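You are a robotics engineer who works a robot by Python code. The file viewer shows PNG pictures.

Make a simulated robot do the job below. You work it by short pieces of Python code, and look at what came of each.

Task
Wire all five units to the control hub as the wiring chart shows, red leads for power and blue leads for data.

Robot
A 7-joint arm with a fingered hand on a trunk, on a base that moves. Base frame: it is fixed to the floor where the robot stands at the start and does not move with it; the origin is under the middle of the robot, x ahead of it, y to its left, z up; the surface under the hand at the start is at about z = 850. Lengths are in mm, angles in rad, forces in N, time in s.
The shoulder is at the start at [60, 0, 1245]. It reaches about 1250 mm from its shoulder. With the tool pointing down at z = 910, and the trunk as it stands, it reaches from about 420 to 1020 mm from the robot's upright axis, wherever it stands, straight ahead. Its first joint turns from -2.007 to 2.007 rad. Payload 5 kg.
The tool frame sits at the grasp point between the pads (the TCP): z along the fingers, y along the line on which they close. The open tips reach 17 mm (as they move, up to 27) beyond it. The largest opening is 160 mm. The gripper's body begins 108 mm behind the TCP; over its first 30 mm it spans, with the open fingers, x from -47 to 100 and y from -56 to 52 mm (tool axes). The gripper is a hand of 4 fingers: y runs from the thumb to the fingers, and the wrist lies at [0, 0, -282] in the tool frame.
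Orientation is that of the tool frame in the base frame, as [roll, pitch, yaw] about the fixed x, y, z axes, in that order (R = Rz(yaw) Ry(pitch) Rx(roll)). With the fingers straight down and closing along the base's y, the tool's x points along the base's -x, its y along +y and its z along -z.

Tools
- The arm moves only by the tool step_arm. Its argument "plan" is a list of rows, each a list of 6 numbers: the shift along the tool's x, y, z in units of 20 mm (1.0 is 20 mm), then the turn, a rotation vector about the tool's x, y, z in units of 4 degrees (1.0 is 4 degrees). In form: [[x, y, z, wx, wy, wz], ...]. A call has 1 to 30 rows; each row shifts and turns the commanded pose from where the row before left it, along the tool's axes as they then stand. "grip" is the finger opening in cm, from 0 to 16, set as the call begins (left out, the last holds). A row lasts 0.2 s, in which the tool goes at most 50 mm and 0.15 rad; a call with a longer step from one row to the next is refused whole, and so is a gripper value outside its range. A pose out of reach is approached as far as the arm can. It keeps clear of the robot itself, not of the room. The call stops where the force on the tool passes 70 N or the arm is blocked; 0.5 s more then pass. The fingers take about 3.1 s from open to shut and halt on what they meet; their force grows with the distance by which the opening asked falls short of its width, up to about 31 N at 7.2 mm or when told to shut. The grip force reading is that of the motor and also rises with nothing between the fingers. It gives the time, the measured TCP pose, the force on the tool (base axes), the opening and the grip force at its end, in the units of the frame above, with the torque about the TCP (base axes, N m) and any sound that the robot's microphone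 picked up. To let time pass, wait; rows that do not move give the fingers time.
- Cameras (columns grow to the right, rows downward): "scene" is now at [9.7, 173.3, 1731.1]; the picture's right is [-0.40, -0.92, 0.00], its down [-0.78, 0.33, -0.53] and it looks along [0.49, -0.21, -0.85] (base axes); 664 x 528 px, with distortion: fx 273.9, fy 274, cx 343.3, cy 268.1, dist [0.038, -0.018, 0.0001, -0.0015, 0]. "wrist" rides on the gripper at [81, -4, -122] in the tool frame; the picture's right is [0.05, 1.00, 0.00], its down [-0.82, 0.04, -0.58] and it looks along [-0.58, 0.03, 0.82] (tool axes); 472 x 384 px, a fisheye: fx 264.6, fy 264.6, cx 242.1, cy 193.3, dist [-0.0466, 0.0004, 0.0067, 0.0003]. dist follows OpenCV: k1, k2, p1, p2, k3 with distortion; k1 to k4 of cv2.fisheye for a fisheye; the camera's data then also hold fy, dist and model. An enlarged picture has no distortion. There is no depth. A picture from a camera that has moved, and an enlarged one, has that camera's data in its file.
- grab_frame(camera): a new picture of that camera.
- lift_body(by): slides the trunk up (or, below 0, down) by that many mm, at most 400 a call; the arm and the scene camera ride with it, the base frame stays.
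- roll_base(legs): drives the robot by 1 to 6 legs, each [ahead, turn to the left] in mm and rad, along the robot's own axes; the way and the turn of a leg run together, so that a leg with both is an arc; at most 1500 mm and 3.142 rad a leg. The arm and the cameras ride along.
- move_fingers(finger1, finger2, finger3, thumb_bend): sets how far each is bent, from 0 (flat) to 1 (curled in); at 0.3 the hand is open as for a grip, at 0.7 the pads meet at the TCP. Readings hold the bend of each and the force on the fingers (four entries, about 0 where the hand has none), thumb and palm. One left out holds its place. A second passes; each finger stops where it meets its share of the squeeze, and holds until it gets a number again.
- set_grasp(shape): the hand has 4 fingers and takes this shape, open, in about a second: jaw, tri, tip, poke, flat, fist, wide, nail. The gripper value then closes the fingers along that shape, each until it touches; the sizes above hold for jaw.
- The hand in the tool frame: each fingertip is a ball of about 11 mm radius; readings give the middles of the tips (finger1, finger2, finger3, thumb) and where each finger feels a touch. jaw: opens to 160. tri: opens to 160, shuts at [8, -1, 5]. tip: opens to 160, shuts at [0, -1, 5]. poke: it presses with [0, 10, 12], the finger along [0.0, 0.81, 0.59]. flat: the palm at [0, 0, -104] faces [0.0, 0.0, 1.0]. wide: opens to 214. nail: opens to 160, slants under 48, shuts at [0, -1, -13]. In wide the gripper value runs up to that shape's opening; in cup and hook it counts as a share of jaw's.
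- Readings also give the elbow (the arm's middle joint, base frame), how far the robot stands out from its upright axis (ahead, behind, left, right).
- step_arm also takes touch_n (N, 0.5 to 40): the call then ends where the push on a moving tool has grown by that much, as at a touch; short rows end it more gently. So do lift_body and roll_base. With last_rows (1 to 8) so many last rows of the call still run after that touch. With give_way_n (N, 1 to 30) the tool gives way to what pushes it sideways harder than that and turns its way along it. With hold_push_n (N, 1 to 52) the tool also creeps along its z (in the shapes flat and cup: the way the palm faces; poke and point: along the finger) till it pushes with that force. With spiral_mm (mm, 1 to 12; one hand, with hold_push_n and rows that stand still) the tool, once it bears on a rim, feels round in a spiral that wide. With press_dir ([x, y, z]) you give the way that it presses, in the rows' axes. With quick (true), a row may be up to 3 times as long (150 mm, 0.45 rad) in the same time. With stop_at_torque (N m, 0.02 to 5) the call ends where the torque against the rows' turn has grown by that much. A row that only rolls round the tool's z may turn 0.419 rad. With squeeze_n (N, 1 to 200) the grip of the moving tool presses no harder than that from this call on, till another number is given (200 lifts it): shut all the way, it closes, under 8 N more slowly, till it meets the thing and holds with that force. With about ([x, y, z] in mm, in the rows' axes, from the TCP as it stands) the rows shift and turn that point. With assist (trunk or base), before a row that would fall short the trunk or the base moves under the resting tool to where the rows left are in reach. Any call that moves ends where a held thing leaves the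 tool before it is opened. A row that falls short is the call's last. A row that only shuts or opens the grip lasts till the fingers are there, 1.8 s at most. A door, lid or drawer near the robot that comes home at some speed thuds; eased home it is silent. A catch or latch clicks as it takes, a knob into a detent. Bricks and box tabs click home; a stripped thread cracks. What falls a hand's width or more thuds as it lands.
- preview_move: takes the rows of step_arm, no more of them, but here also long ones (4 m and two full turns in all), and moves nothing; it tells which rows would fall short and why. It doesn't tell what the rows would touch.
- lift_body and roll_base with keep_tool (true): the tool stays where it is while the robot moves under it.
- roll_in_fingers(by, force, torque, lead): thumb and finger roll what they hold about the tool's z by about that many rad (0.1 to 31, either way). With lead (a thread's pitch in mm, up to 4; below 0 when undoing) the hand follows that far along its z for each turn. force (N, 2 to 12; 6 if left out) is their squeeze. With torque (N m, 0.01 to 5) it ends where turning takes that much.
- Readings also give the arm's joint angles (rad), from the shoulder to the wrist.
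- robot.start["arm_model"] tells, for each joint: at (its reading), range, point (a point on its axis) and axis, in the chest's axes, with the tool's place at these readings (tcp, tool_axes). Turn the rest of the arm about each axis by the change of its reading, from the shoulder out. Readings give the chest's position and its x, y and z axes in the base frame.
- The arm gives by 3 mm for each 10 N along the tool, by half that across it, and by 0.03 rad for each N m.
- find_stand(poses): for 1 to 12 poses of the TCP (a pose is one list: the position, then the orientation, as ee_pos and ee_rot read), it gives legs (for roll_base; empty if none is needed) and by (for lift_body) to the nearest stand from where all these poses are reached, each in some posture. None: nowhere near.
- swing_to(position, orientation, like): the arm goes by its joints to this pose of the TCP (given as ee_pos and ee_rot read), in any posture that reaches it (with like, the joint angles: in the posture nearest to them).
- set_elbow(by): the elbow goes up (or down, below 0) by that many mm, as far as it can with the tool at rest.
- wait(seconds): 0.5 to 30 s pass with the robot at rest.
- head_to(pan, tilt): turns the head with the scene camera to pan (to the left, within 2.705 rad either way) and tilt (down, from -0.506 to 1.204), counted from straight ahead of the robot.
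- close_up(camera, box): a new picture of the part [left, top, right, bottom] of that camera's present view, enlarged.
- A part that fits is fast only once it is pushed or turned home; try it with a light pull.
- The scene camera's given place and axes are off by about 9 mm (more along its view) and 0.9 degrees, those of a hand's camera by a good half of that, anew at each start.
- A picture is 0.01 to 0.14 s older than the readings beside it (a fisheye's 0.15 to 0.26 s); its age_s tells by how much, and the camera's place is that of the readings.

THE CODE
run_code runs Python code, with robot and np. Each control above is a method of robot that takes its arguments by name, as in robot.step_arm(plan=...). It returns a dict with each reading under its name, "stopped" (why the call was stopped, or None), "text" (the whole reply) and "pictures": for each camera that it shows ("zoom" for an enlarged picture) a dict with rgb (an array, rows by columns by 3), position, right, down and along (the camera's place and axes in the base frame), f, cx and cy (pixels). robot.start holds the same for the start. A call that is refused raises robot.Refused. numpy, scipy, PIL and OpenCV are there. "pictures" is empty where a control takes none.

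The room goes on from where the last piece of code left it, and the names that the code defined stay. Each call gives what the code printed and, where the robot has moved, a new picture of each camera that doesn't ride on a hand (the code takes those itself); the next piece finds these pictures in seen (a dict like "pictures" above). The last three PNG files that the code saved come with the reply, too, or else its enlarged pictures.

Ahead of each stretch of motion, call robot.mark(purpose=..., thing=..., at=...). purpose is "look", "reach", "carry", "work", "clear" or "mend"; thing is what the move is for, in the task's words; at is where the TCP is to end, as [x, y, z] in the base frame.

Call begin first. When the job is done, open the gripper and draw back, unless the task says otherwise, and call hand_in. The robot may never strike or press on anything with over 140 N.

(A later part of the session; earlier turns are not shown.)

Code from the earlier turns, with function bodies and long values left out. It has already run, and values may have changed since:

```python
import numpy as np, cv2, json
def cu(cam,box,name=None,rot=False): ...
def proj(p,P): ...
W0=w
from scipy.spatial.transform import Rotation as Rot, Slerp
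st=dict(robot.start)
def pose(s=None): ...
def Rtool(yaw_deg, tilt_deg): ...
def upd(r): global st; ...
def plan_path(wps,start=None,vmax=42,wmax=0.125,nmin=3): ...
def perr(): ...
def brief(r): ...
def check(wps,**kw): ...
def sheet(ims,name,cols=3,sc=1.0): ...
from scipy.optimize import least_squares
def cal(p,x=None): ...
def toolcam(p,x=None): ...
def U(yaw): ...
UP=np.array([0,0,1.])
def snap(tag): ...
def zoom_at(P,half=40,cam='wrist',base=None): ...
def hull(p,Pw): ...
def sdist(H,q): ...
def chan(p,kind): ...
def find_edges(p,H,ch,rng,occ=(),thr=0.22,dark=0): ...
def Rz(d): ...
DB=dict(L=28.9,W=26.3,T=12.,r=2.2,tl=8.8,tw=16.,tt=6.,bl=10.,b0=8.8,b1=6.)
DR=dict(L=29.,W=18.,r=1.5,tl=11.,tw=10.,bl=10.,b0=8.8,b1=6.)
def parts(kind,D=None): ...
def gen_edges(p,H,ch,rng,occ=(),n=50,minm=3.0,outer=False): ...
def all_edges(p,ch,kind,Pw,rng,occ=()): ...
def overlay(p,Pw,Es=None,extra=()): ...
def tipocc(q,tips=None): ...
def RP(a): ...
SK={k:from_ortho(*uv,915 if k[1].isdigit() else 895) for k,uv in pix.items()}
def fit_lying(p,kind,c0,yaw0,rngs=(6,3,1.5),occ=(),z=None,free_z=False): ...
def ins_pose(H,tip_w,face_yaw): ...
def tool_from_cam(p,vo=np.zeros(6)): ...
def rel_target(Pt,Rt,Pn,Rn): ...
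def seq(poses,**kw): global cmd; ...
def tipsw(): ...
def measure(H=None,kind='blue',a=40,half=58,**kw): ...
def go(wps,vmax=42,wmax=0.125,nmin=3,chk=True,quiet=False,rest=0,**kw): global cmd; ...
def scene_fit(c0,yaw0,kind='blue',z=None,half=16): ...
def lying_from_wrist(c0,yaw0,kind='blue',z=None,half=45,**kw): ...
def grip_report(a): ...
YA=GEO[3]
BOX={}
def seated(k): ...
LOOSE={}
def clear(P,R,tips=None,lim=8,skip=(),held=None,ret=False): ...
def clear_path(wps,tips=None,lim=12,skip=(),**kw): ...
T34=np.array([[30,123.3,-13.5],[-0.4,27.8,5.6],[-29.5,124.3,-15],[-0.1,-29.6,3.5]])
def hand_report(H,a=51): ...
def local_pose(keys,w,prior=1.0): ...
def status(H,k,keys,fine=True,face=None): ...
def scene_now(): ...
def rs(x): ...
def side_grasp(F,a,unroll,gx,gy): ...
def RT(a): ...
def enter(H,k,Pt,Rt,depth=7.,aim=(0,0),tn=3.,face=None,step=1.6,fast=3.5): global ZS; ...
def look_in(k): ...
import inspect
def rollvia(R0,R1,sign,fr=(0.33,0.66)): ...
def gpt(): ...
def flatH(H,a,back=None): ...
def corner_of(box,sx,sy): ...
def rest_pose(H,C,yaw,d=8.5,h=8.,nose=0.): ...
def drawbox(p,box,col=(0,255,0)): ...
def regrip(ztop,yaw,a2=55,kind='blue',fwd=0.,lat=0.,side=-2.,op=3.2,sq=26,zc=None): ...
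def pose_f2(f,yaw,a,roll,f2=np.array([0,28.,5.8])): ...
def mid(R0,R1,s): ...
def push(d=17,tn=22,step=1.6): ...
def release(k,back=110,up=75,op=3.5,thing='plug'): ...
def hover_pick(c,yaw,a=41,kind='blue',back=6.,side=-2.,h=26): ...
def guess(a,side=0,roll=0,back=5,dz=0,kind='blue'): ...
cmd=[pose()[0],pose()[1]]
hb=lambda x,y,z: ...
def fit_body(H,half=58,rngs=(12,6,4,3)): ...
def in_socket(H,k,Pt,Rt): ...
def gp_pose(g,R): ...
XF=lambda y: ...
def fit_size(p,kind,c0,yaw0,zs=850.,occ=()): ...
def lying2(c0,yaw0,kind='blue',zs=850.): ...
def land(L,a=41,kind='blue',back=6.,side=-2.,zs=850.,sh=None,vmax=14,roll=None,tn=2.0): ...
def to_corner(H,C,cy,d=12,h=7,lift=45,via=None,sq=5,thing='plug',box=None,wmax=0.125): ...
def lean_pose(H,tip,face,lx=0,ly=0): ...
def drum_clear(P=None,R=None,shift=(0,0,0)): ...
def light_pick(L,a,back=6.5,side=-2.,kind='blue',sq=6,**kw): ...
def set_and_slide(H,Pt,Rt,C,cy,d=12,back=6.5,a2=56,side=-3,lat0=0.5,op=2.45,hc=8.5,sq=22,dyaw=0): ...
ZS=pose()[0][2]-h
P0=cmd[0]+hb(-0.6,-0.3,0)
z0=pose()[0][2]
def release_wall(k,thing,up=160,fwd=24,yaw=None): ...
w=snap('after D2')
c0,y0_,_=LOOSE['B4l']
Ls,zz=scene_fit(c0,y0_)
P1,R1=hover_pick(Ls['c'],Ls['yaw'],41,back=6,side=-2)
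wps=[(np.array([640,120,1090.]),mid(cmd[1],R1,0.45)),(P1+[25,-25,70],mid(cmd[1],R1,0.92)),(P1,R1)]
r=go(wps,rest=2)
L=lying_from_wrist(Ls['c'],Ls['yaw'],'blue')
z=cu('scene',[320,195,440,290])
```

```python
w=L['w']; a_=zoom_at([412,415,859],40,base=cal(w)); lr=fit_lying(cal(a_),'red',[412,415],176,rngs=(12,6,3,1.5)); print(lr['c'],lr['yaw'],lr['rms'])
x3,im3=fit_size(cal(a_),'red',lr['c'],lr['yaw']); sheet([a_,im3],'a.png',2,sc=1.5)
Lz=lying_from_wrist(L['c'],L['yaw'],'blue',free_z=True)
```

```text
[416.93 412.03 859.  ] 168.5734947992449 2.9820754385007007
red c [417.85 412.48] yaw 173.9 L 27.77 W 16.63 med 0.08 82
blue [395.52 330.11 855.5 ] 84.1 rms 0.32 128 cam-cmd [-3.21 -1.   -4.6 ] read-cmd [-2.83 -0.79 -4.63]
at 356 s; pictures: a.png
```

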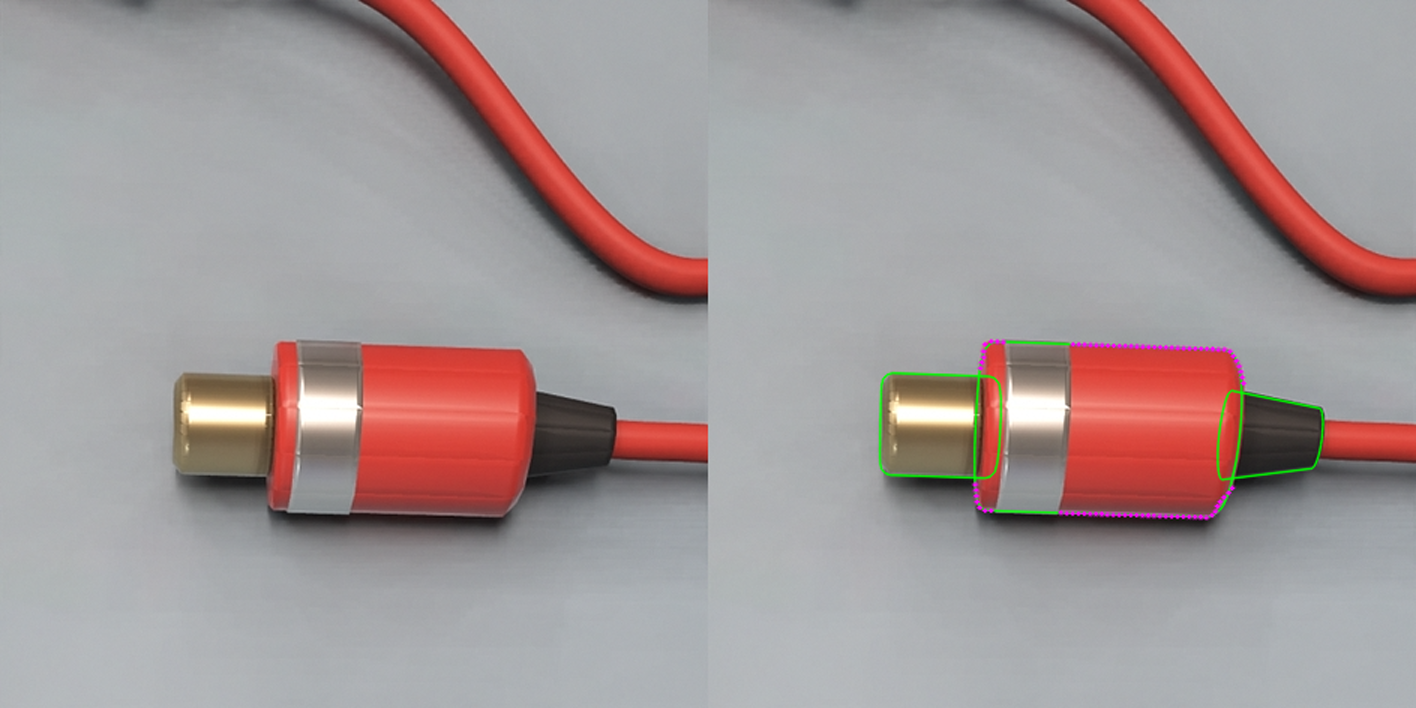

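```python
DR.update(L=28.0,W=16.75,tl=10.7,tw=9.8)
H=light_pick(L,41,6.,-2.)
if H is not None:
    yE=Lz['c'][1]+6; tgt=np.array([XF(yE)+1.0+12.0,yE]); d=np.r_[tgt-Lz['c'][:2],0]; print(d)
    P0=cmd[0].copy(); R=cmd[1]
    robot.mark(purpose='carry',thing='blue lead plug for the LAMP unit',at=[float(v) for v in P0+d])
    r=go([(P0+d*0.1+UP*5,R),(P0+d+UP*4.5,R)],vmax=20,rest=2); grip_report(41)
    w=snap('edge hover'); H=measure(H); Pt,Rt=tool_from_cam(w); pc=Pt+Rt@H['c']; print('plug',pc,'from edge',pc[0]-XF(pc[1]),'true-cmd',Pt-cmd[0])
    z=cu('wrist',[170,115,330,245]); sheet([w,drawbox(z,'table'),H['im']],'a.png',3)
```

```text
clearance {}
t 357.2 stop None pos [395.0, 320.0, 870.8] F [0.0, -0.1, -0.7] T [0.0, 0.01, -0.02] q [0.298, 1.438, 0.586, 2.337, -0.23, -0.578, 0.126]
   bend [0.01, 0.61, 0.01, 0.61] ff [0.1, 0.0, 0.1, 0.0, 0.0, 0.0] tips [-0.4, 28.6, 6.3] [-0.2, -30.5, 4.2] err [-2.75 -2.06 -6.33] [-0.54  0.1   0.22]
   >> joints allow a turn about the tool's z of: [1.92, -5.061]
t 358.9 stop None pos [394.7, 319.9, 869.5] F [1.2, 0.3, 0.6] T [0.05, 0.05, 0.0] q [0.298, 1.442, 0.585, 2.334, -0.232, -0.576, 0.126]
   bend [0.01, 0.61, 0.01, 0.62] ff [0.1, 0.0, 0.0, 0.0, 0.9, 0.0] tips [-0.4, 28.6, 6.3] [-0.2, -30.5, 4.2] err [0. 0. 0.] [-0.66  0.07  0.18]
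   >> touch: [-, -, -, [-7.8, -35.0, 19.1]]
   >> joints allow a turn about the tool's z of: [1.92, -5.061]
   >> a touch in row 3; it went on from row 7
height over plan 0.5 [51.2  14.69 12.33 15.9 ]
t 360.4 stop None pos [395.1, 319.6, 869.6] F [-0.02, 0.15, 1.42] T [-0.07, -0.21, 0.02] q [0.295, 1.44, 0.583, 2.335, -0.23, -0.585, 0.122]
   bend [0.09, 0.64, 0.06, 0.65] ff [0.0, 2.7, 1.6, 0.0, 2.7, 0.0] tips [-0.1, 21.6, 5.8] [0.4, -22.3, 4.5] err [ 0.4 -0.3  0.1] [-0.76 -0.27  0.17]
   >> touch: [-, [-2.6, 14.2, 8.6], [-36.6, 119.0, -2.1], [-2.1, -12.7, 7.6]]
   >> joints allow a turn about the tool's z of: [1.92, -5.061]
contacts/tilt [([-2.6, 14.2, 8.6], 27.7), ([-2.1, -12.7, 7.6], 21.7)] forces 2.7 2.7 span 43.9
[46.06 15.43  9.57 16.09] 22.0
in hand: c [-2.    0.73 17.36] tip [15.14 -0.16 32.67] pitch a 41.8 side -2.2 roll -0.5 rms 0.62 [79, 28, 35]
   grip in plug frame [-6.51  0.44 10.54]
[-61.66   6.     0.  ]
t 362.3 stop None pos [333.3, 325.3, 874.6] F [1.18, -0.39, 2.75] T [-0.13, -0.33, 0.0] q [0.241, 1.491, 0.562, 2.431, -0.211, -0.757, 0.096]
   bend [0.27, 0.65, 0.16, 0.65] ff [0.0, 5.2, 3.1, 0.0, 5.0, 0.0] tips [-0.3, 21.2, 5.9] [-0.8, -21.9, 3.6] err [ 0.26 -0.6   0.6 ] [-0.73 -0.54  0.29]
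   >> touch: [-, [-2.2, 13.7, 8.1], [-35.6, 107.8, 5.0], [-2.0, -11.8, 7.1]]
   >> joints allow a turn about the tool's z of: [1.571, -5.061]
contacts/tilt [([-2.2, 13.7, 8.1], 22.3), ([-2.0, -11.8, 7.1], 17.6)] forces 5.2 5.0 span 43.1
in hand: c [-2.05  0.7  17.46] tip [15.09 -0.2  32.77] pitch a 41.8 side -2.2 roll -0.3 rms 0.60 [78, 28, 35]
   grip in plug frame [-7.34  0.49 10.47]
plug [334.19 335.72 861.3 ] from edge 13.364093552821714 true-cmd [-1.12  0.33  1.94]
at 362 s; pictures: scene, a.png
```

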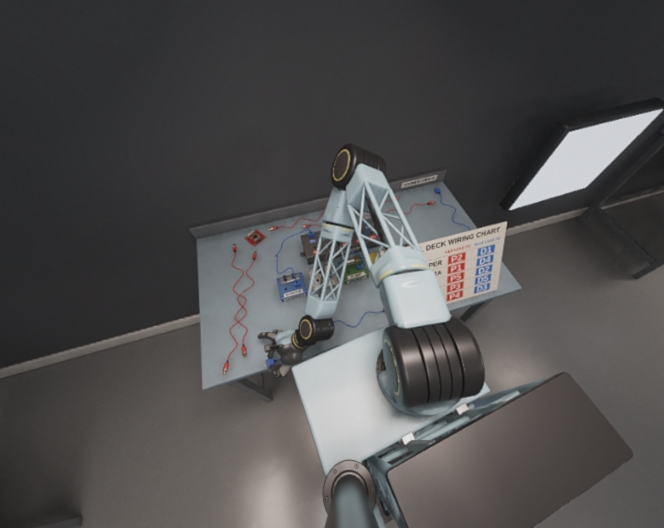

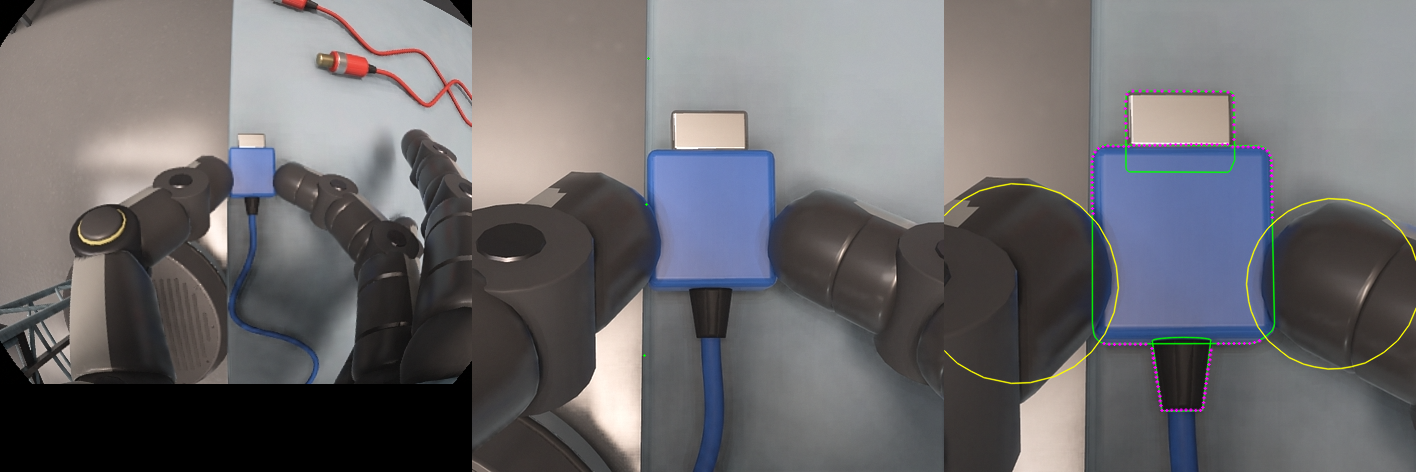

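```python
def edge_slide(down,lat,zs,yaw,a2=56,roll=-7.4,hmean=9.4,side=-3,op=2.45,sq=22,fwd=0.):
    P0=cmd[0]+lat; R=cmd[1]; r=seq([(cmd[0]+np.array(lat)*0.7-UP*down*0.5,R),(P0-UP*down,R)])
    hs=(tipsw()[[1,3],2]-zs); print('tips over top',hs)
    g=gpt(); g0=cmd[0]+cmd[1]@g; g1=g0-UP*(hs.mean()-hmean)+fwd*U(yaw); G=np.array([0,-0.2,4.8])
    R1=Rot.from_rotvec(U(yaw)*np.radians(roll)).as_matrix()@Rtool(yaw+side,a2); R1=Rot.from_rotvec(-np.radians(perr()[1])).as_matrix()@R1
    n=max(3,int(np.ceil(Rot.from_matrix(cmd[1].T@R1).magnitude()/0.11))); poses=[]
    for i in range(1,n+1):
        s=i/n; R=mid(cmd[1],R1,s); poses.append((g0+(g1-g0)*s-R@(g+(G-g)*s),R))
    print(check([poses[-1]]))
    robot.mark(purpose='reach',thing='the same plug, by its middle',at=[float(v) for v in poses[-1][0]])
    r=seq(poses+[poses[-1]],grip=op,squeeze_n=sq); print('tips over top',(tipsw()[:,2]-zs)); return r
r=edge_slide(5.0,hb(-2.5,0,0),850.,84.,fwd=1.5)
w=snap('slid'); H=hand_report(guess(56,-3,7,6,3)); z=cu('wrist',[170,115,330,245]); sheet([w,z,H['im']],'a.png',3)
```

```text
t 363.1 stop None pos [330.9, 326.4, 872.2] F [2.8, 1.2, 8.0] T [-0.25, -0.89, 0.19] q [0.232, 1.501, 0.553, 2.433, -0.216, -0.782, 0.084]
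   bend [0.27, 0.65, 0.15, 0.65] ff [0.0, 5.1, 7.8, 0.0, 5.0, 0.0] tips [-0.3, 21.2, 5.9] [-0.8, -21.9, 3.6] err [0.34 0.23 3.2 ] [-0.91 -1.62  0.44]
   >> touch: [-, [-2.5, 14.0, 7.5], [-36.7, 109.4, 2.9], [-1.5, -11.9, 6.2]]
   >> joints allow a turn about the tool's z of: [1.396, -5.061]
tips over top [18.33 18.09]
every row is in reach
t 364.6 stop None pos [327.6, 325.4, 862.3] F [-4.1, 1.8, 13.6] T [-0.52, -1.39, 0.01] q [0.468, 1.721, 0.48, 2.377, -0.672, -0.827, 0.033]
   bend [0.27, 0.63, 0.12, 0.65] ff [0.0, 0.6, 12.9, 0.0, 0.5, 0.1] tips [0.0, 23.9, 6.2] [-0.7, -24.0, 4.0] err [-3.34 -0.89  3.43] [-1.33 -2.46  0.19]
   >> touch: [-, [0.6, 14.3, 4.3], [-36.3, 111.9, -2.1], [-1.3, -12.3, 5.7]]
   >> joints allow a turn about the tool's z of: [0.524, -4.712]
tips over top [48.25 12.32  7.19  6.06]
in hand: c [ 0.33  0.36 13.86] tip [13.23 -1.45 32.81] pitch a 55.8 side -4.5 roll 8.0 rms 0.41 [88, 24, 23]
   grip in plug frame [-7.63  0.81  4.29]
   balls in plug frame [ -8.34 -22.17   7.19] [-6.79 25.38  1.17]
at 365 s; pictures: scene, a.png
```

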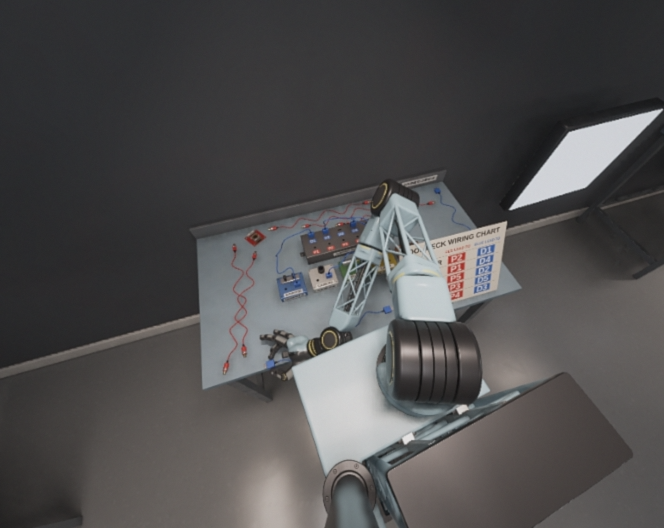

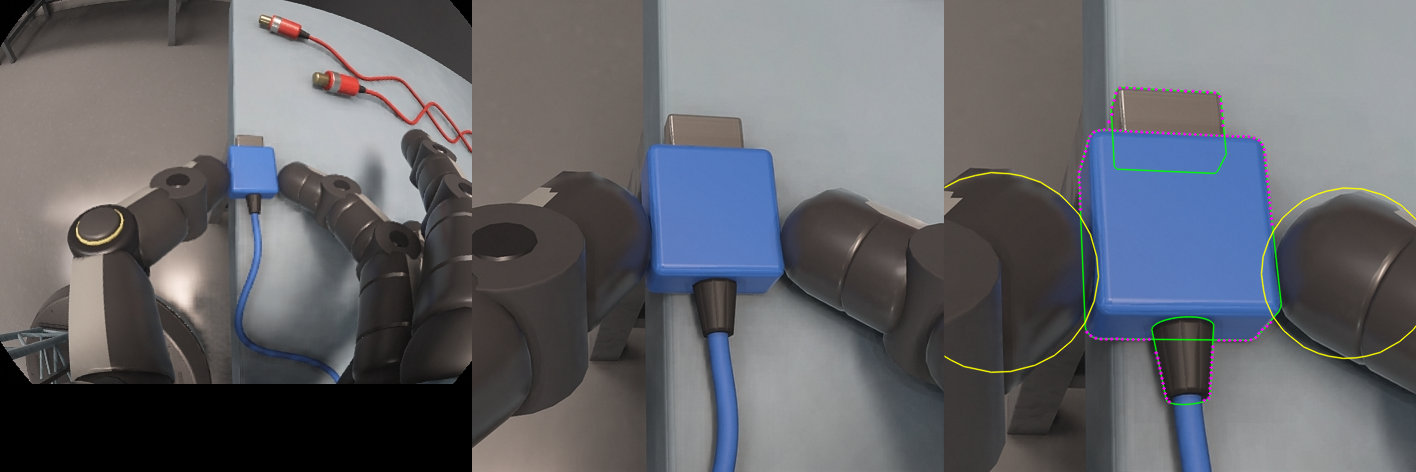

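```python
P0=cmd[0].copy(); R=cmd[1]
r=seq([(P0+UP*0.6,R),(P0+UP*1.2,R),(P0+UP*2,R),(P0+UP*8,R),(P0+UP*18+hb(2,0,0),R),(P0+UP*22+hb(3,0,0),R),(P0+UP*22+hb(3,0,0),R)],grip=0,squeeze_n=20); grip_report(56)
H=hand_report(H); sheet([snap('lifted'),H['im']],'a.png',2)
Pn,Rn=ins_pose(H,SK['Ld']+15*UP,YA); R0=cmd[1]
TD=np.array(st['fingertips']); TD[0]=[30,95,4]; TD[2]=[-30,95,4]
print('seated',clear(Pn-24*UP,Rn,TD,lim=25))
```

```text
t 366.7 stop None pos [333.6, 325.6, 880.4] F [0.6, 0.6, 0.3] T [-0.03, 0.0, 0.0] q [0.483, 1.682, 0.508, 2.398, -0.656, -0.778, 0.073]
   bend [0.27, 0.65, 0.23, 0.65] ff [0.1, 7.8, 0.0, 0.0, 7.8, 0.0] tips [0.3, 21.7, 6.1] [0.6, -22.9, 4.1] err [-0.32 -0.37 -0.47] [-0.69 -0.05  0.21]
   >> touch: [-, [0.7, 13.4, 5.0], -, [-1.5, -12.3, 4.7]]
   >> joints allow a turn about the tool's z of: [0.698, -4.712]
contacts/tilt [([0.7, 13.4, 5.0], -0.7), ([-1.5, -12.3, 4.7], 5.3)] forces 7.8 7.8 span 44.6
in hand: c [ 0.57  0.39 13.19] tip [13.41 -1.24 32.21] pitch a 56.0 side -4.1 roll 6.7 rms 0.52 [79, 24, 16]
   grip in plug frame [-6.74  1.18  4.32]
   balls in plug frame [ -7.52 -20.25   6.14] [-5.85 24.2   2.31]
seated {'f2/unitL': 10.9, 'thumb/unitL': 7.4, 'thumb/bulb': 6.1, 'f1/unitH': 1.3, 'f1/fins': -16.7}
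at 367 s; pictures: scene, a.png
```

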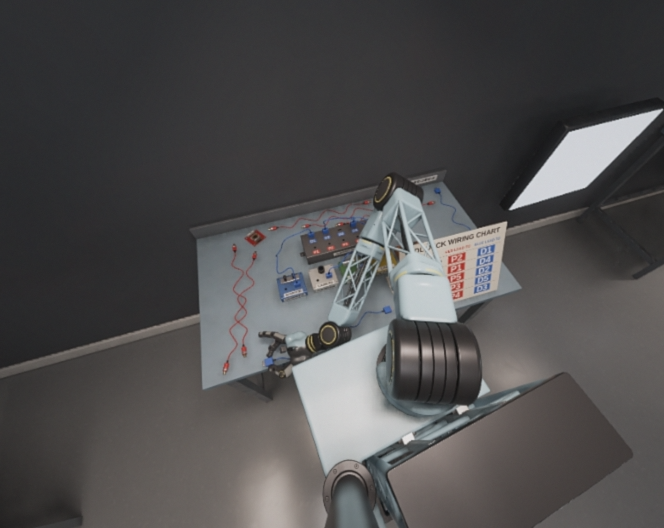

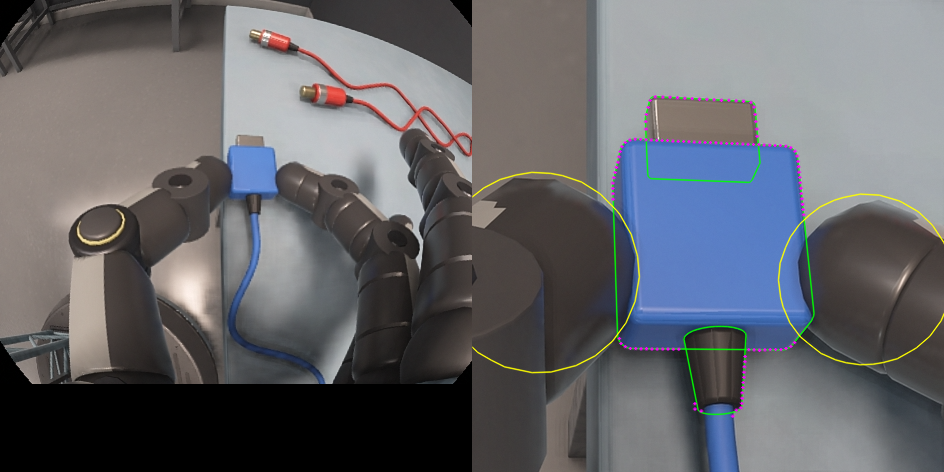

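```python
print(BOX['fins'],BOX['bulb'],BOX['strut'],BOX['chartfoot'])
t=np.array(st['fingertips'])
for nm,f in (('parked',[124,-15]),('half',[110,-4]),('droop',[95,4])):
    T=t.copy(); T[0]=[30,*f]; T[2]=[-30,*f]
    for ly in (0,3,6):
        Pn,Rn=lean_pose(H,SK['Ld']-9*UP,YA,0,ly); print(nm,ly,{k:v for k,v in clear(Pn,Rn,T,lim=12).items() if 'unitL' not in k},np.round((Pn+Rn@T[0]-SK['Ld'])@Rz(YA)))
Pn,Rn=ins_pose(H,SK['D5']-9*UP,YA); print('D5',clear(Pn,Rn,TD,lim=20))
```

```text
(array([ 561.55, -369.63,  896.13]), array([14., 38.,  9.]), array([[ 0.99,  0.11,  0.  ],
       [-0.11,  0.99, -0.  ],
       [-0.  ,  0.  ,  1.  ]])) (array([ 576.12, -235.43,  896.63]), array([14. , 14. ,  9.5]), array([[ 0.99,  0.11,  0.  ],
       [-0.11,  0.99, -0.  ],
       [-0.  ,  0.  ,  1.  ]])) (array([ 386.66, -419.67,  930.  ]), array([ 50., 135.,  80.]), array([[ 0.99,  0.11,  0.  ],
       [-0.11,  0.99, -0.  ],
       [-0.  ,  0.  ,  1.  ]])) (array([ 361.8 , -416.97,  853.  ]), array([100., 212.,   3.]), array([[ 0.99,  0.11,  0.  ],
       [-0.11,  0.99, -0.  ],
       [-0.  ,  0.  ,  1.  ]]))
parked 0 {'thumb/bulb': 6.1, 'f1/fins': 1.2} [  54. -117.   30.]
parked 3 {'thumb/bulb': 5.0, 'f1/fins': 7.2} [  54. -115.   36.]
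parked 6 {'thumb/bulb': 3.9} [  54. -113.   42.]
half 0 {'thumb/bulb': 6.1, 'f1/unitH': 8.9, 'f1/fins': -9.1} [  47. -105.   20.]
half 3 {'thumb/bulb': 5.0, 'f1/fins': -3.6} [  47. -103.   25.]
half 6 {'thumb/bulb': 3.9, 'f1/fins': 1.7} [  47. -101.   30.]
droop 0 {'thumb/bulb': 6.1, 'f1/unitH': 1.3, 'f1/fins': -16.7} [ 40. -91.  12.]
droop 3 {'thumb/bulb': 5.0, 'f1/unitH': 6.0, 'f1/fins': -12.0} [ 40. -90.  17.]
droop 6 {'thumb/bulb': 3.9, 'f1/unitH': 10.6, 'f1/fins': -7.4} [ 40. -88.  21.]
D5 {'f2/hub': 10.8, 'thumb/hub': 7.3, 'wrist/wall': 10.8, 'thumb/plugD4': 0.4}
at 367 s; pictures: none, as the robot has not moved
```

```python
Pn,Rn=lean_pose(H,SK['Ld']+24*UP,YA,0,2); R0=cmd[1]
Ra,Rb,Rc=rollvia(R0,Rn,+1,(0.2,0.6,0.95))
wps=[(np.array([400,290,985.]),Ra),(np.array([490,30,1070.]),Rb),(Pn+[-10,15,115],Rc),(Pn,Rn)]
print(check(wps),clear_path(wps,TD,lim=30,skip=('table',)),len(plan_path(wps)))
```

```text
roll 1.82
every row is in reach {'thumb/bulb': (27.2, '22/22'), 'f1/fins': (19.4, '22/22')} 22
at 367 s; pictures: scene
```

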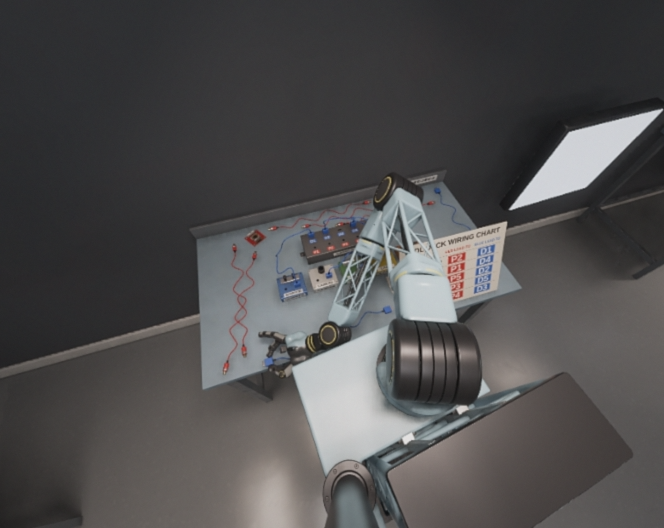

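```python
robot.mark(purpose='carry',thing='blue lead plug to the LAMP data socket',at=[float(v) for v in Pn])
r=go(wps,rest=0); grip_report(56)
r=upd(robot.move_fingers(finger1=0,finger3=0)); brief(r)
H,Pt,Rt=status(H,'Ld',['Ld','Lp','Hp','Hd'])
```

```text
t 371.6 stop None pos [544.8, -251.7, 948.5] F [-0.3, -0.7, -1.2] T [0.02, 0.01, 0.01] q [0.19, 1.098, -0.195, 1.653, -0.127, 0.948, 1.367]
   bend [0.27, 0.65, 0.17, 0.65] ff [0.0, 15.3, 0.0, 0.1, 15.2, 0.0] tips [-0.6, 20.9, 4.6] [0.6, -21.5, 3.8] err [2.3  2.18 3.37] [-0.28  0.24  0.24]
   >> touch: [-, [0.1, 14.4, 5.3], -, [-0.1, -11.7, 5.5]]
   >> joints allow a turn about the tool's z of: [2.443, -5.061]
contacts/tilt [([0.1, 14.4, 5.3], 14.8), ([-0.1, -11.7, 5.5], -0.5)] forces 15.3 15.2 span 42.4
t 372.5 stop None pos [545.1, -251.5, 948.5] F [0.02, 0.15, -0.22] T [-0.01, -0.01, 0.02] q [0.188, 1.096, -0.197, 1.655, -0.129, 0.942, 1.367]
   bend [0.06, 0.64, 0.15, 0.65] ff [0.1, 7.7, 0.1, 0.0, 7.5, 0.0] tips [-0.2, 21.7, 6.3] [0.6, -21.5, 3.8] err [2.6  2.38 3.37] [-0.2   0.06  0.23]
   >> touch: [-, [-0.6, 14.3, 5.3], -, [-0.7, -11.9, 5.3]]
in hand: c [-1.61  1.21 16.28] tip [13.65 -0.6  33.4 ] pitch a 48.3 side -4.5 roll 10.6 rms 1.00 [48, 26, 28]
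   grip in plug frame [-7.13  2.49  8.51]
fine: c [-1.5   1.22 16.14] tip [13.63 -0.56 33.36] a 48.7 side -4.4 roll 10.0 med 0.50 grip [-7.1   3.15  8.17]
Ld [-1.75 -2.84  0.  ] 0.23 60 2.5 True
Lp [-1.84 -2.75  0.  ] 0.25 60 2.5 True
Hp [-2.07 -2.98  0.  ] 0.18 60 2.5 True
Hd [-1.95 -2.94  0.  ] 0.25 60 2.5 True
TIP-SOCKET (hub axes) [ 3.31  3.04 28.83] axis deg [ 6.96 -0.94] face -8.5 true-cmd [4.19 3.63 5.79]
at 373 s; pictures: scene, a.png
```

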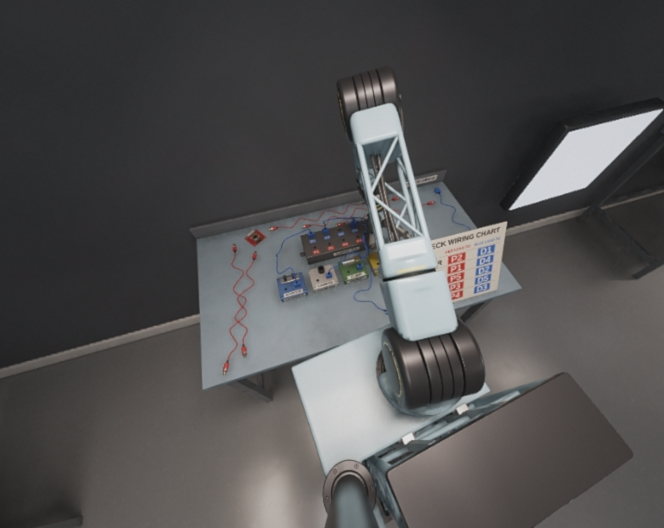

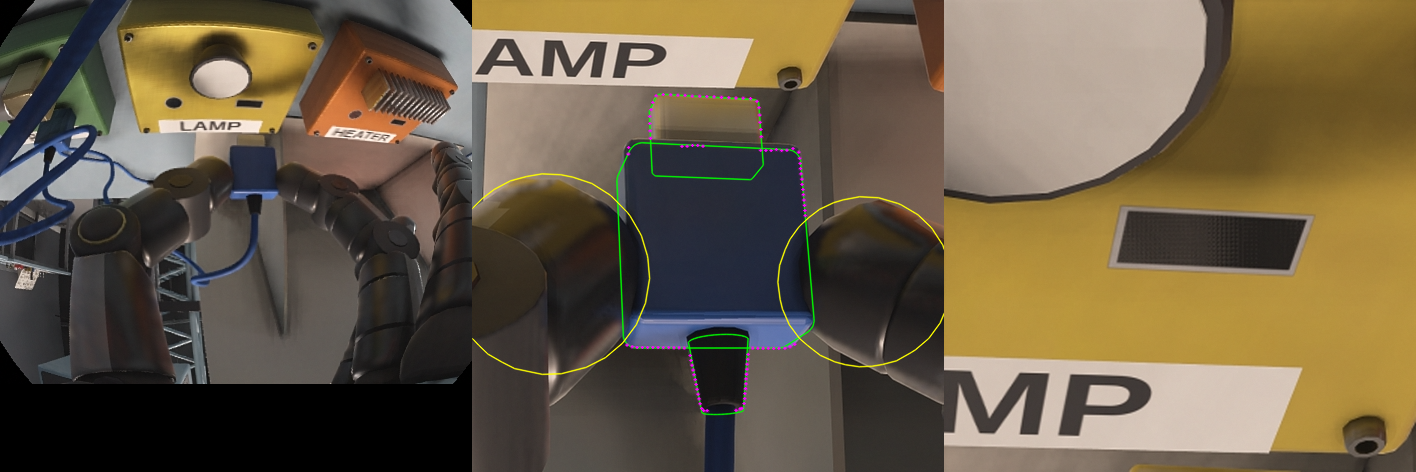

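```python
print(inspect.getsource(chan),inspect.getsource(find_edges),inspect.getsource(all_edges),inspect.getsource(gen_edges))
Hl=guess(56,-4.1,6.7,6.74,4.32); Hl['c']=np.array([0.57,0.39+0.7,13.19]); Hl['tip']=Hl['c']+23*Hl['R'][:,0]; print(Hl['tip'],np.degrees(np.arcsin(Hl['R'][1,2])))
z=cu('wrist',[214,128,294,220]); q=toolcam(z); ims=[]
for Hx in (Hl,H):
    ims.append(overlay(q,[P_@Hx['R'].T+Hx['c'] for P_ in parts('blue')],[]))
sheet([z]+ims,'a.png',3,sc=1.3)
```

```text
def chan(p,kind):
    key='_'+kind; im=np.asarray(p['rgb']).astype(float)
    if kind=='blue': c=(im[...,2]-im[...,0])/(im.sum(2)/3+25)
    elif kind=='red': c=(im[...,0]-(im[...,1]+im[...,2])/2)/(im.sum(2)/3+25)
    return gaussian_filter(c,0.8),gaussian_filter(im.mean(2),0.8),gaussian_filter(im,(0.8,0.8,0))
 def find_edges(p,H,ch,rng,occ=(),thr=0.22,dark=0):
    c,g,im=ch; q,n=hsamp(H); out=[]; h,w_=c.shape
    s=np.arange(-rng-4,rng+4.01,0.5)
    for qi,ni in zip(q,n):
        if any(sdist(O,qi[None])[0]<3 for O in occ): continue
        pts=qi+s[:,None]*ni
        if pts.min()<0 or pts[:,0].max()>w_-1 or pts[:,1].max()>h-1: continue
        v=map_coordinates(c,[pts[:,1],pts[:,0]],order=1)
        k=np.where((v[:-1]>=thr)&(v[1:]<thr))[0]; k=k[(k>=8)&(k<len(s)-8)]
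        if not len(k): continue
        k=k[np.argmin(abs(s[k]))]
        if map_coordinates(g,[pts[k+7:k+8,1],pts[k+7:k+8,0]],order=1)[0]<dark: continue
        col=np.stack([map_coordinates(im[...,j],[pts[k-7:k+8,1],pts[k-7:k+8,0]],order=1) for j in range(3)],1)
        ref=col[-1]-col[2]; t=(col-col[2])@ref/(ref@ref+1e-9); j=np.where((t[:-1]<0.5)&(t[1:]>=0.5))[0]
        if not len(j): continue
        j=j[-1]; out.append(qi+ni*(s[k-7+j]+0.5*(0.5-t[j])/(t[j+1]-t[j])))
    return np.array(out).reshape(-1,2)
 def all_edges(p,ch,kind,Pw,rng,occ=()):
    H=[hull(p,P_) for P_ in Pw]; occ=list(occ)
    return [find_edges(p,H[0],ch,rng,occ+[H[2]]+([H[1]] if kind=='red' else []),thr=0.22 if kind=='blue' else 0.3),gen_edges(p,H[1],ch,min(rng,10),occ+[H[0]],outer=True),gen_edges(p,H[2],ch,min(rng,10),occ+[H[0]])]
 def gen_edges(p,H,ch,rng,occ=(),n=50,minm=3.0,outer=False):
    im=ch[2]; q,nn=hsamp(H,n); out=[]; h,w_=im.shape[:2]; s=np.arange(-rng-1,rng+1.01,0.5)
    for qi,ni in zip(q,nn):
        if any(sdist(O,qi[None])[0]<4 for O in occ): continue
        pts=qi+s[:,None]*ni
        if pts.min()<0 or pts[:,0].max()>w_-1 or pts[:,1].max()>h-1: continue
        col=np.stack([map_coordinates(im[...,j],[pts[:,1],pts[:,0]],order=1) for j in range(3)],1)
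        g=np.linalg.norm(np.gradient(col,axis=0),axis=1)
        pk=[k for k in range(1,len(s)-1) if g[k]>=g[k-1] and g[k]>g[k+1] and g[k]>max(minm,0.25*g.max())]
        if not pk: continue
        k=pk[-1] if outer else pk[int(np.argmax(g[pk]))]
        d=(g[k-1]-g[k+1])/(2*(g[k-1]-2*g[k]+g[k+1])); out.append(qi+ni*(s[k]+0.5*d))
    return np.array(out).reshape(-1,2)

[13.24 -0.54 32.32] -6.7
at 373 s; pictures: a.png
```

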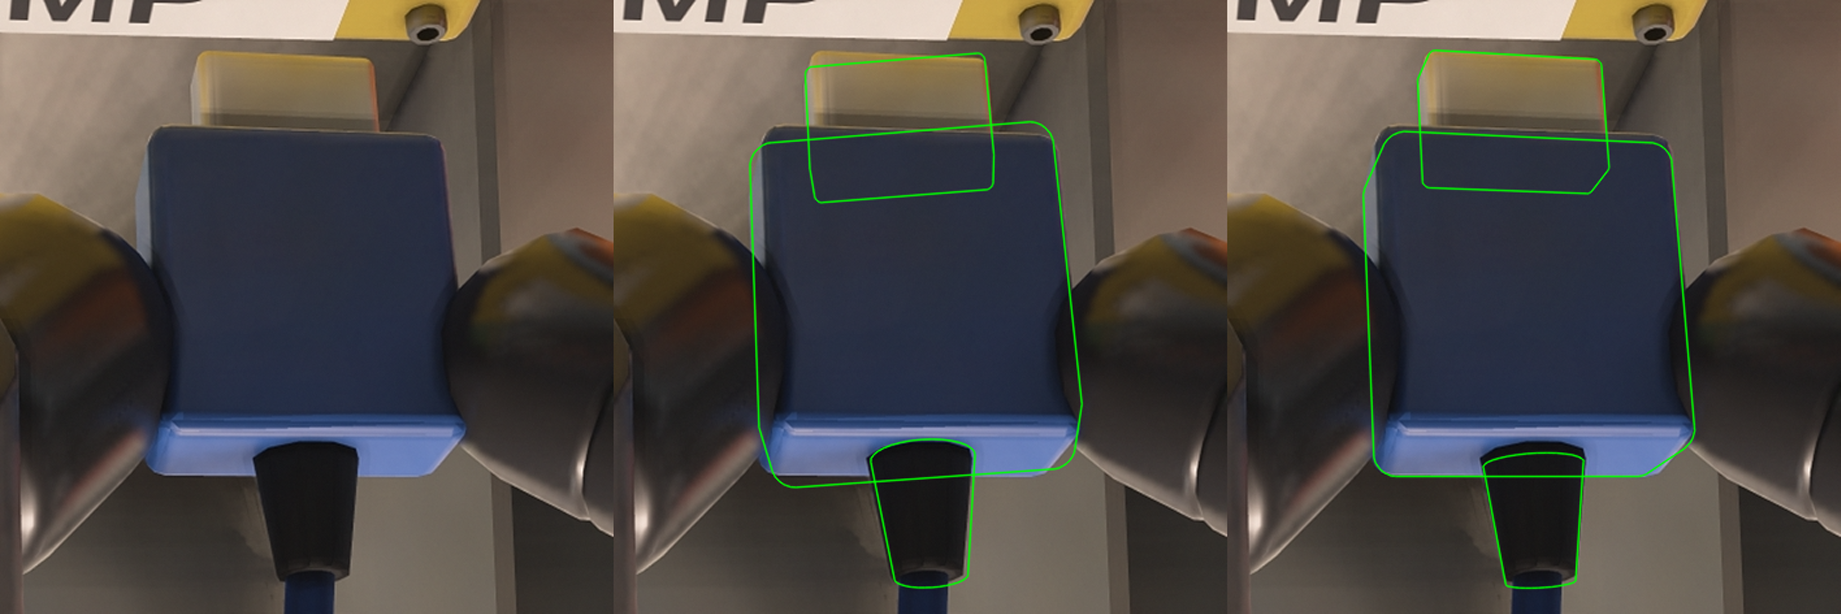

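```python
def guess(a,side=0,roll=0,back=5,dz=0,kind='blue'):
    R=RP(a)@Rot.from_euler('zx',[-side,roll],degrees=True).as_matrix(); D=DB if kind=='blue' else DR
    c=gpt()+R@[back,0,-dz]; return dict(kind=kind,R=R,c=c,tip=c+R[:,0]*(D['L']/2+D['tl']))
def fit_gen(H,rngs=(7,5,3),half=50,tongue=True,w_rot=0.1):
    kind=H['kind']; D=DB if kind=='blue' else DR; PP=parts(kind); c0,R0=H['c'],H['R']; u,v=proj(toolcam(W0),c0)[0]
    z=cu('wrist',[int(u-half),int(v-half),int(u-half)+2*half,int(v-half)+2*half]); q=toolcam(z); ch=chan(z,kind); occ=tipocc(q); x=np.zeros(6)
    def M(x):
        R=R0@Rot.from_rotvec(np.radians(x[3:])).as_matrix(); return [P_@R.T+c0+x[:3] for P_ in PP],c0+x[:3],R
    for rng in rngs:
        Hh=[hull(q,P_) for P_ in M(x)[0]]
        Es=[gen_edges(q,Hh[0],ch,rng,occ+[Hh[2]]+([Hh[1]] if kind=='red' else []),n=130,minm=1.5,outer=True),gen_edges(q,Hh[1],ch,rng,occ+[Hh[0]],outer=True,minm=2.) if tongue else np.zeros((0,2)),gen_edges(q,Hh[2],ch,rng,occ+[Hh[0]])]
        f=least_squares(lambda x:np.concatenate([sdist(hull(q,P_),E) for P_,E in zip(M(x)[0],Es) if len(E)]+[x[:3]*0.05,x[3:]*w_rot]),x,loss='soft_l1',f_scale=0.6); x=f.x
    Pw,c,R=M(x); tip=c+R[:,0]*(D['L']/2+D['tl']); t=np.array(st['fingertips'])
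    print('gen: c',c,'tip',tip,'a %.1f'%np.degrees(np.arctan2(R[2,0],R[0,0])),'side %.1f'%np.degrees(np.arcsin(R[1,0])),'roll %.1f'%np.degrees(np.arcsin(R[1,2])),'med %.2f'%np.median(abs(f.fun)),'balls',R.T@(t[1]-c),R.T@(t[3]-c))
    return dict(c=c,R=R,tip=tip,kind=kind,im=overlay(q,Pw,Es,occ))
Hl=guess(56,-4.1,7.5,6.74,4.32); Hl['c']=np.array([0.3,1.1,13.6]); H1=fit_gen(Hl); H2=fit_gen(H); sheet([H1['im'],H2['im']],'a.png',2,sc=1.3); in_socket(H1,'Ld',Pt,Rt)
```

```text
gen: c [ 0.78  0.89 13.23] tip [13.89 -0.67 32.06] a 55.2 side -3.9 roll 5.2 med 0.35 balls [ -7.65 -19.96   4.99] [-6.3  23.25  3.14]
gen: c [ 0.67  0.86 13.49] tip [13.81 -0.72 32.3 ] a 55.1 side -3.9 roll 5.3 med 0.41 balls [ -7.81 -19.95   5.26] [-6.43 23.26  3.36]
tip [ 4.22  3.36 29.74] axis [ 0.65 -2.3 ] face -4.3 balls [array([  9.5 , -15.18,  61.22]), array([ 6.28, 27.87, 58.1 ])]
at 373 s; pictures: a.png
```

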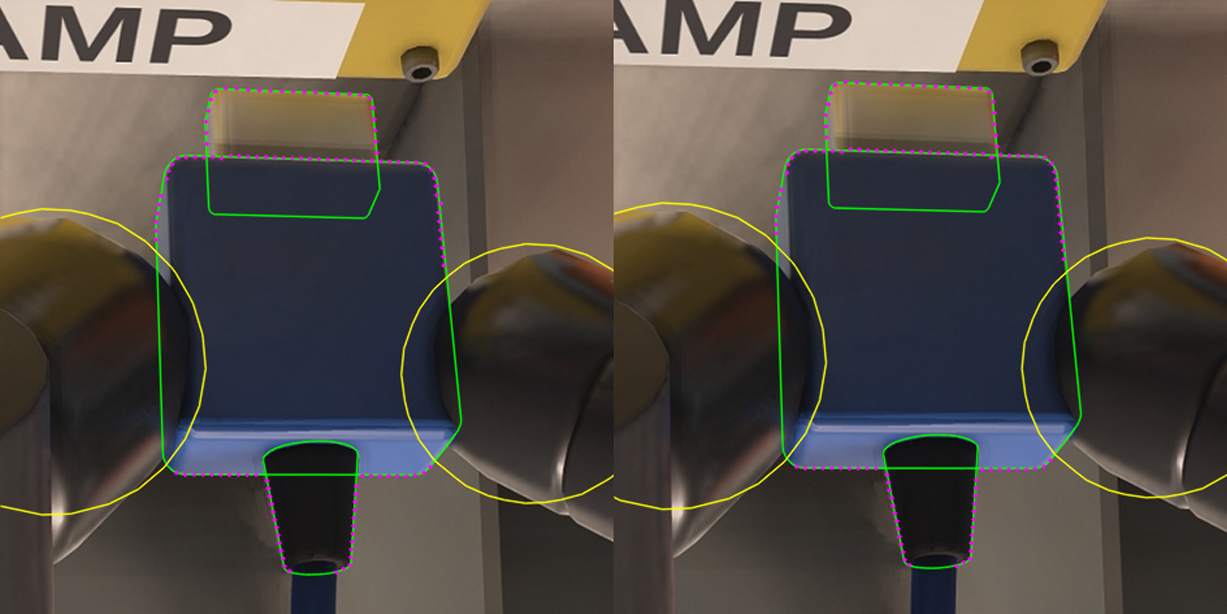

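```python
def enter(H,k,Pt,Rt,depth=7.,aim=(0,0),tn=3.,face=None,step=1.6,fast=4.5,lx=0,ly=0):
    global ZS
    face=YA+180 if face is None else face
    h=(Pt+Rt@H['tip']-SK[k])[2]; tgt=SK[k]+Rz(YA)@np.array([aim[0],aim[1],0]); h1=min(max(h-1.0,1.0),2.5)
    Pn,Rn=lean_pose(H,tgt+h1*UP,face,lx,ly); P1_,R1_=rel_target(Pt,Rt,Pn,Rn); ZS=P1_[2]-h1+(pose()[0]-cmd[0])[2]
    m=max(1,int(np.ceil((h-h1)/fast))); sl=Slerp([0,1],Rot.from_matrix([cmd[1],R1_])); poses=[]
    for i in range(1,m+1):
        s=min(1,i/max(1,m-1)); p=cmd[0]+(P1_-cmd[0])*[s,s,i/m]; poses.append((p,sl(s).as_matrix()))
    n=int(np.ceil((h1+depth)/step)); r=seq(poses+[(P1_-UP*(h1+depth)*i/n,R1_) for i in range(1,n+1)],touch_n=tn)
    print('depth about %.1f'%(ZS-r['ee_pos'][2])); return r
H=H1
robot.mark(purpose='work',thing='blue lead plug into the LAMP data socket',at=[float(v) for v in cmd[0]-UP*38])
r=enter(H,'Ld',Pt,Rt,depth=7.,aim=(-0.4,0),tn=5.,face=YA,ly=2.0,fast=5); grip_report(56)
w=snap('x'); H2=fit_gen(H,tongue=False); Pt,Rt,_=local_pose(['Lp','Hp','Hd'],w); in_socket(H2,'Ld',Pt,Rt); look_in('Ld')
```

```text
t 375.4 stop stopped in row 12: the force on the tool changed by as much as was asked; the commanded pose now lies on the row's line, as far along as the tool got pos [541.3, -255.3, 918.9] F [0.1, -0.3, 0.6] T [0.02, -0.02, 0.02] q [0.204, 1.157, -0.195, 1.616, -0.108, 0.935, 1.372]
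   bend [0.04, 0.65, 0.15, 0.65] ff [0.0, 8.3, 0.0, 0.0, 8.7, 0.0] tips [-0.2, 21.7, 6.3] [0.6, -21.5, 3.8] err [0. 0. 0.] [-0.38  0.15  0.45]
   >> touch: [-, [0.9, 14.2, 5.4], -, [-0.3, -11.7, 5.4]]
   >> joints allow a turn about the tool's z of: [2.443, -5.061]
   >> stopped in row 12: the force on the tool changed by as much as was asked; the commanded pose now lies on the row's line, as far along as the tool got
depth about -0.2
contacts/tilt [([0.9, 14.2, 5.4], 5.1), ([-0.3, -11.7, 5.4], -1.4)] forces 8.3 8.7 span 43.2
gen: c [ 0.35  0.9  13.39] tip [13.59 -0.69 32.14] a 54.8 side -3.9 roll 5.9 med 0.21 balls [ -7.53 -19.85   5.7 ] [-6.13 23.34  3.36]
Lp [-0.77 -0.37  0.  ] 0.19 60 2.5 True
Hp [-0.33  0.29  0.  ] 0.22 60 2.43 True
Hd [ 0.06 -0.22  0.  ] 0.21 35 0.9 False
tip [-0.38 -0.75 -1.93] axis [ 0.4  -2.05] face -6.7 balls [array([  4.95, -19.54,  29.33]), array([ 2.97, 23.59, 26.37])]
at 375 s; pictures: scene, a.png
```

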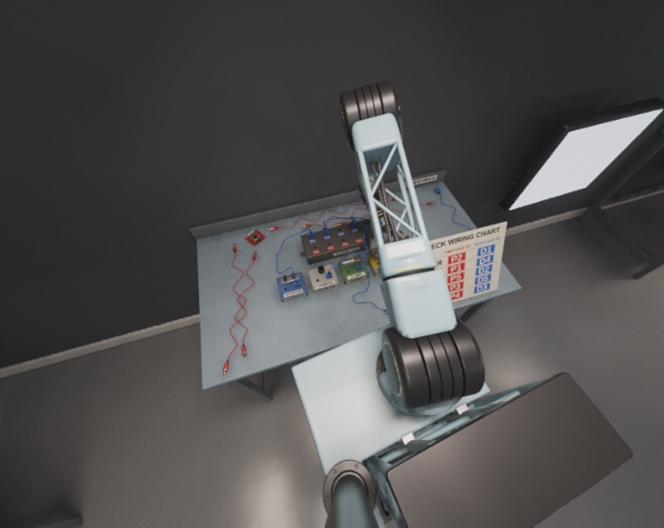

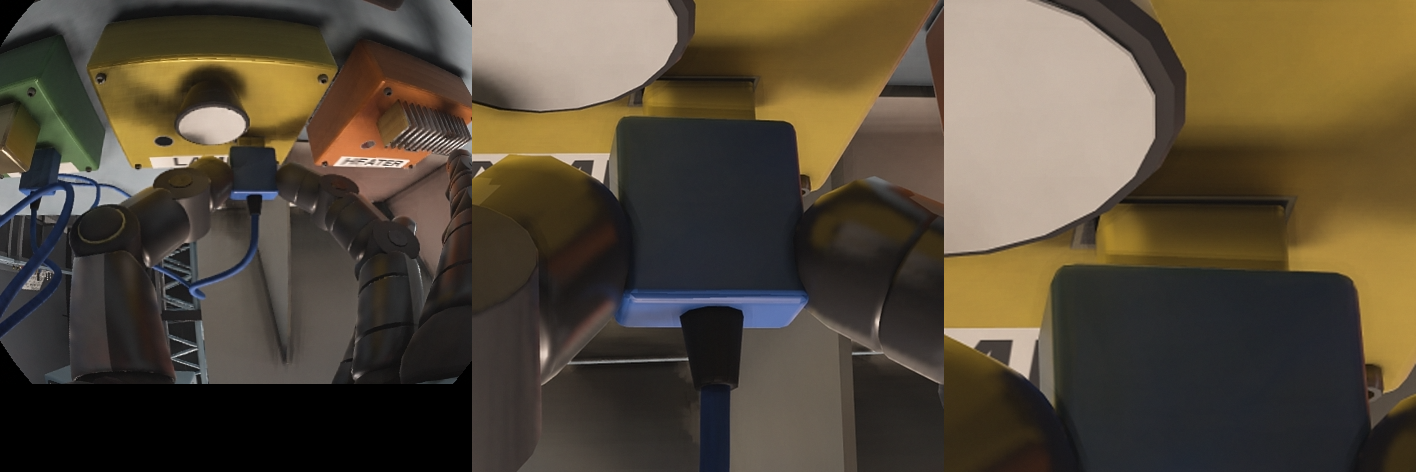

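```python
P0=cmd[0]+hb(0.1,0.7,0); z0=pose()[0][2]
r=seq([(P0-UP*x,cmd[1]) for x in np.r_[0.5,1.8,np.arange(4,21,2.3)]],touch_n=25,grip=0,squeeze_n=26); grip_report(58); print(z0-r['ee_pos'][2]); look_in('Ld')
```

```text
t 377.9 stop stopped in row 10: the force on the tool changed by as much as was asked; the commanded pose now lies on the row's line, as far along as the tool got pos [541.9, -254.5, 911.5] F [-1.4, 5.0, 5.0] T [-0.61, -0.19, 0.11] q [0.168, 1.171, -0.222, 1.62, -0.11, 0.909, 1.421]
   bend [0.16, 0.65, 0.27, 0.65] ff [7.3, 22.1, 0.0, 0.0, 26.1, 0.0] tips [-0.4, 21.1, 5.6] [-0.6, -20.4, 2.6] err [0. 0. 0.] [-3.36 -0.5   0.17]
   >> touch: [[35.0, 105.8, 4.7], [0.0, 14.1, 4.5], -, [0.3, -12.0, 3.6]]
   >> joints allow a turn about the tool's z of: [2.443, -5.061]
   >> heard: snap
   >> stopped in row 10: the force on the tool changed by as much as was asked; the commanded pose now lies on the row's line, as far along as the tool got
contacts/tilt [([0.0, 14.1, 4.5], 3.4), ([0.3, -12.0, 3.6], 0.0)] forces 22.1 26.1 span 41.5
7.399999999999977
at 378 s; pictures: scene, a.png
```

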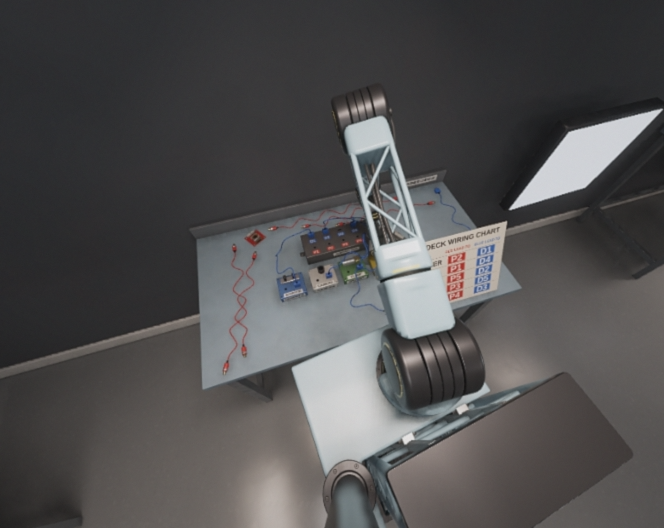

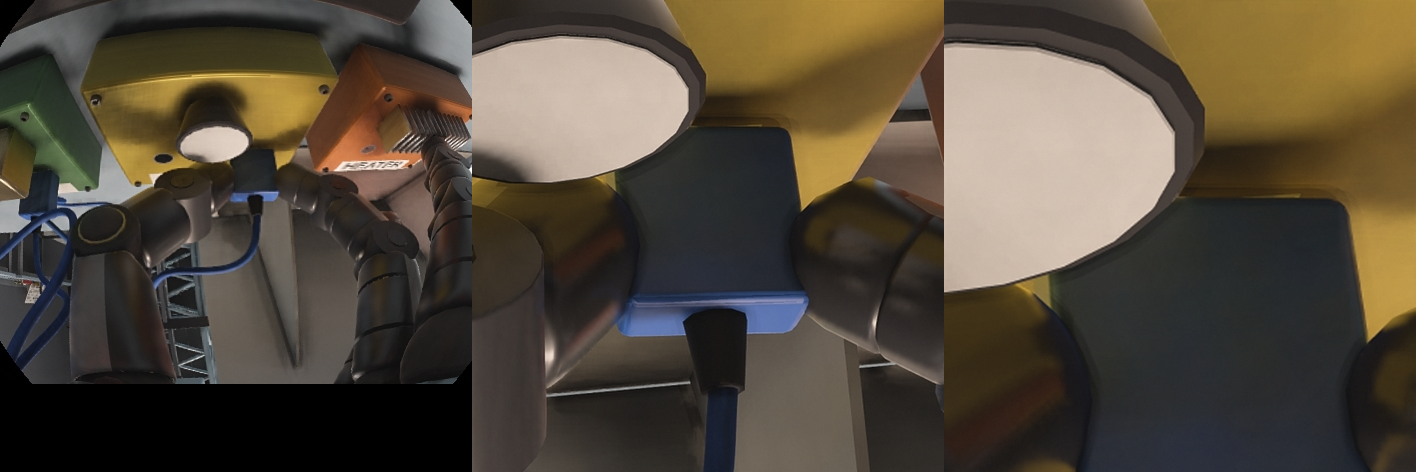

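```python
r=release_wall('Ld','blue lead plug in the LAMP data socket',up=150,fwd=20,yaw=YA)
w=snap('after Ld'); z=zoom_at(SK['Ld']+8*UP,24,base=cal(w)); z2=cu('scene',[320,225,440,335]); sheet([w,z,z2],'a.png',3)
```

```text
every row is in reach {'thumb/bulb': (11.4, '1/6')}
t 380.4 stop None pos [563.1, -250.4, 1060.0] F [0.4, 0.4, 0.0] T [0.0, 0.01, 0.0] q [0.293, 0.768, -0.143, 1.915, -0.021, 0.679, 1.293]
   bend [0.02, 0.61, 0.01, 0.61] ff [0.0, 0.1, 0.0, 0.0, 0.1, 0.1] tips [0.1, 28.8, 5.6] [0.0, -30.2, 4.2] err [ 1.28  5.92 -1.5 ] [-2.57 -0.13  0.12]
   >> joints allow a turn about the tool's z of: [2.618, -5.236]
at 380 s; pictures: scene, a.png
```

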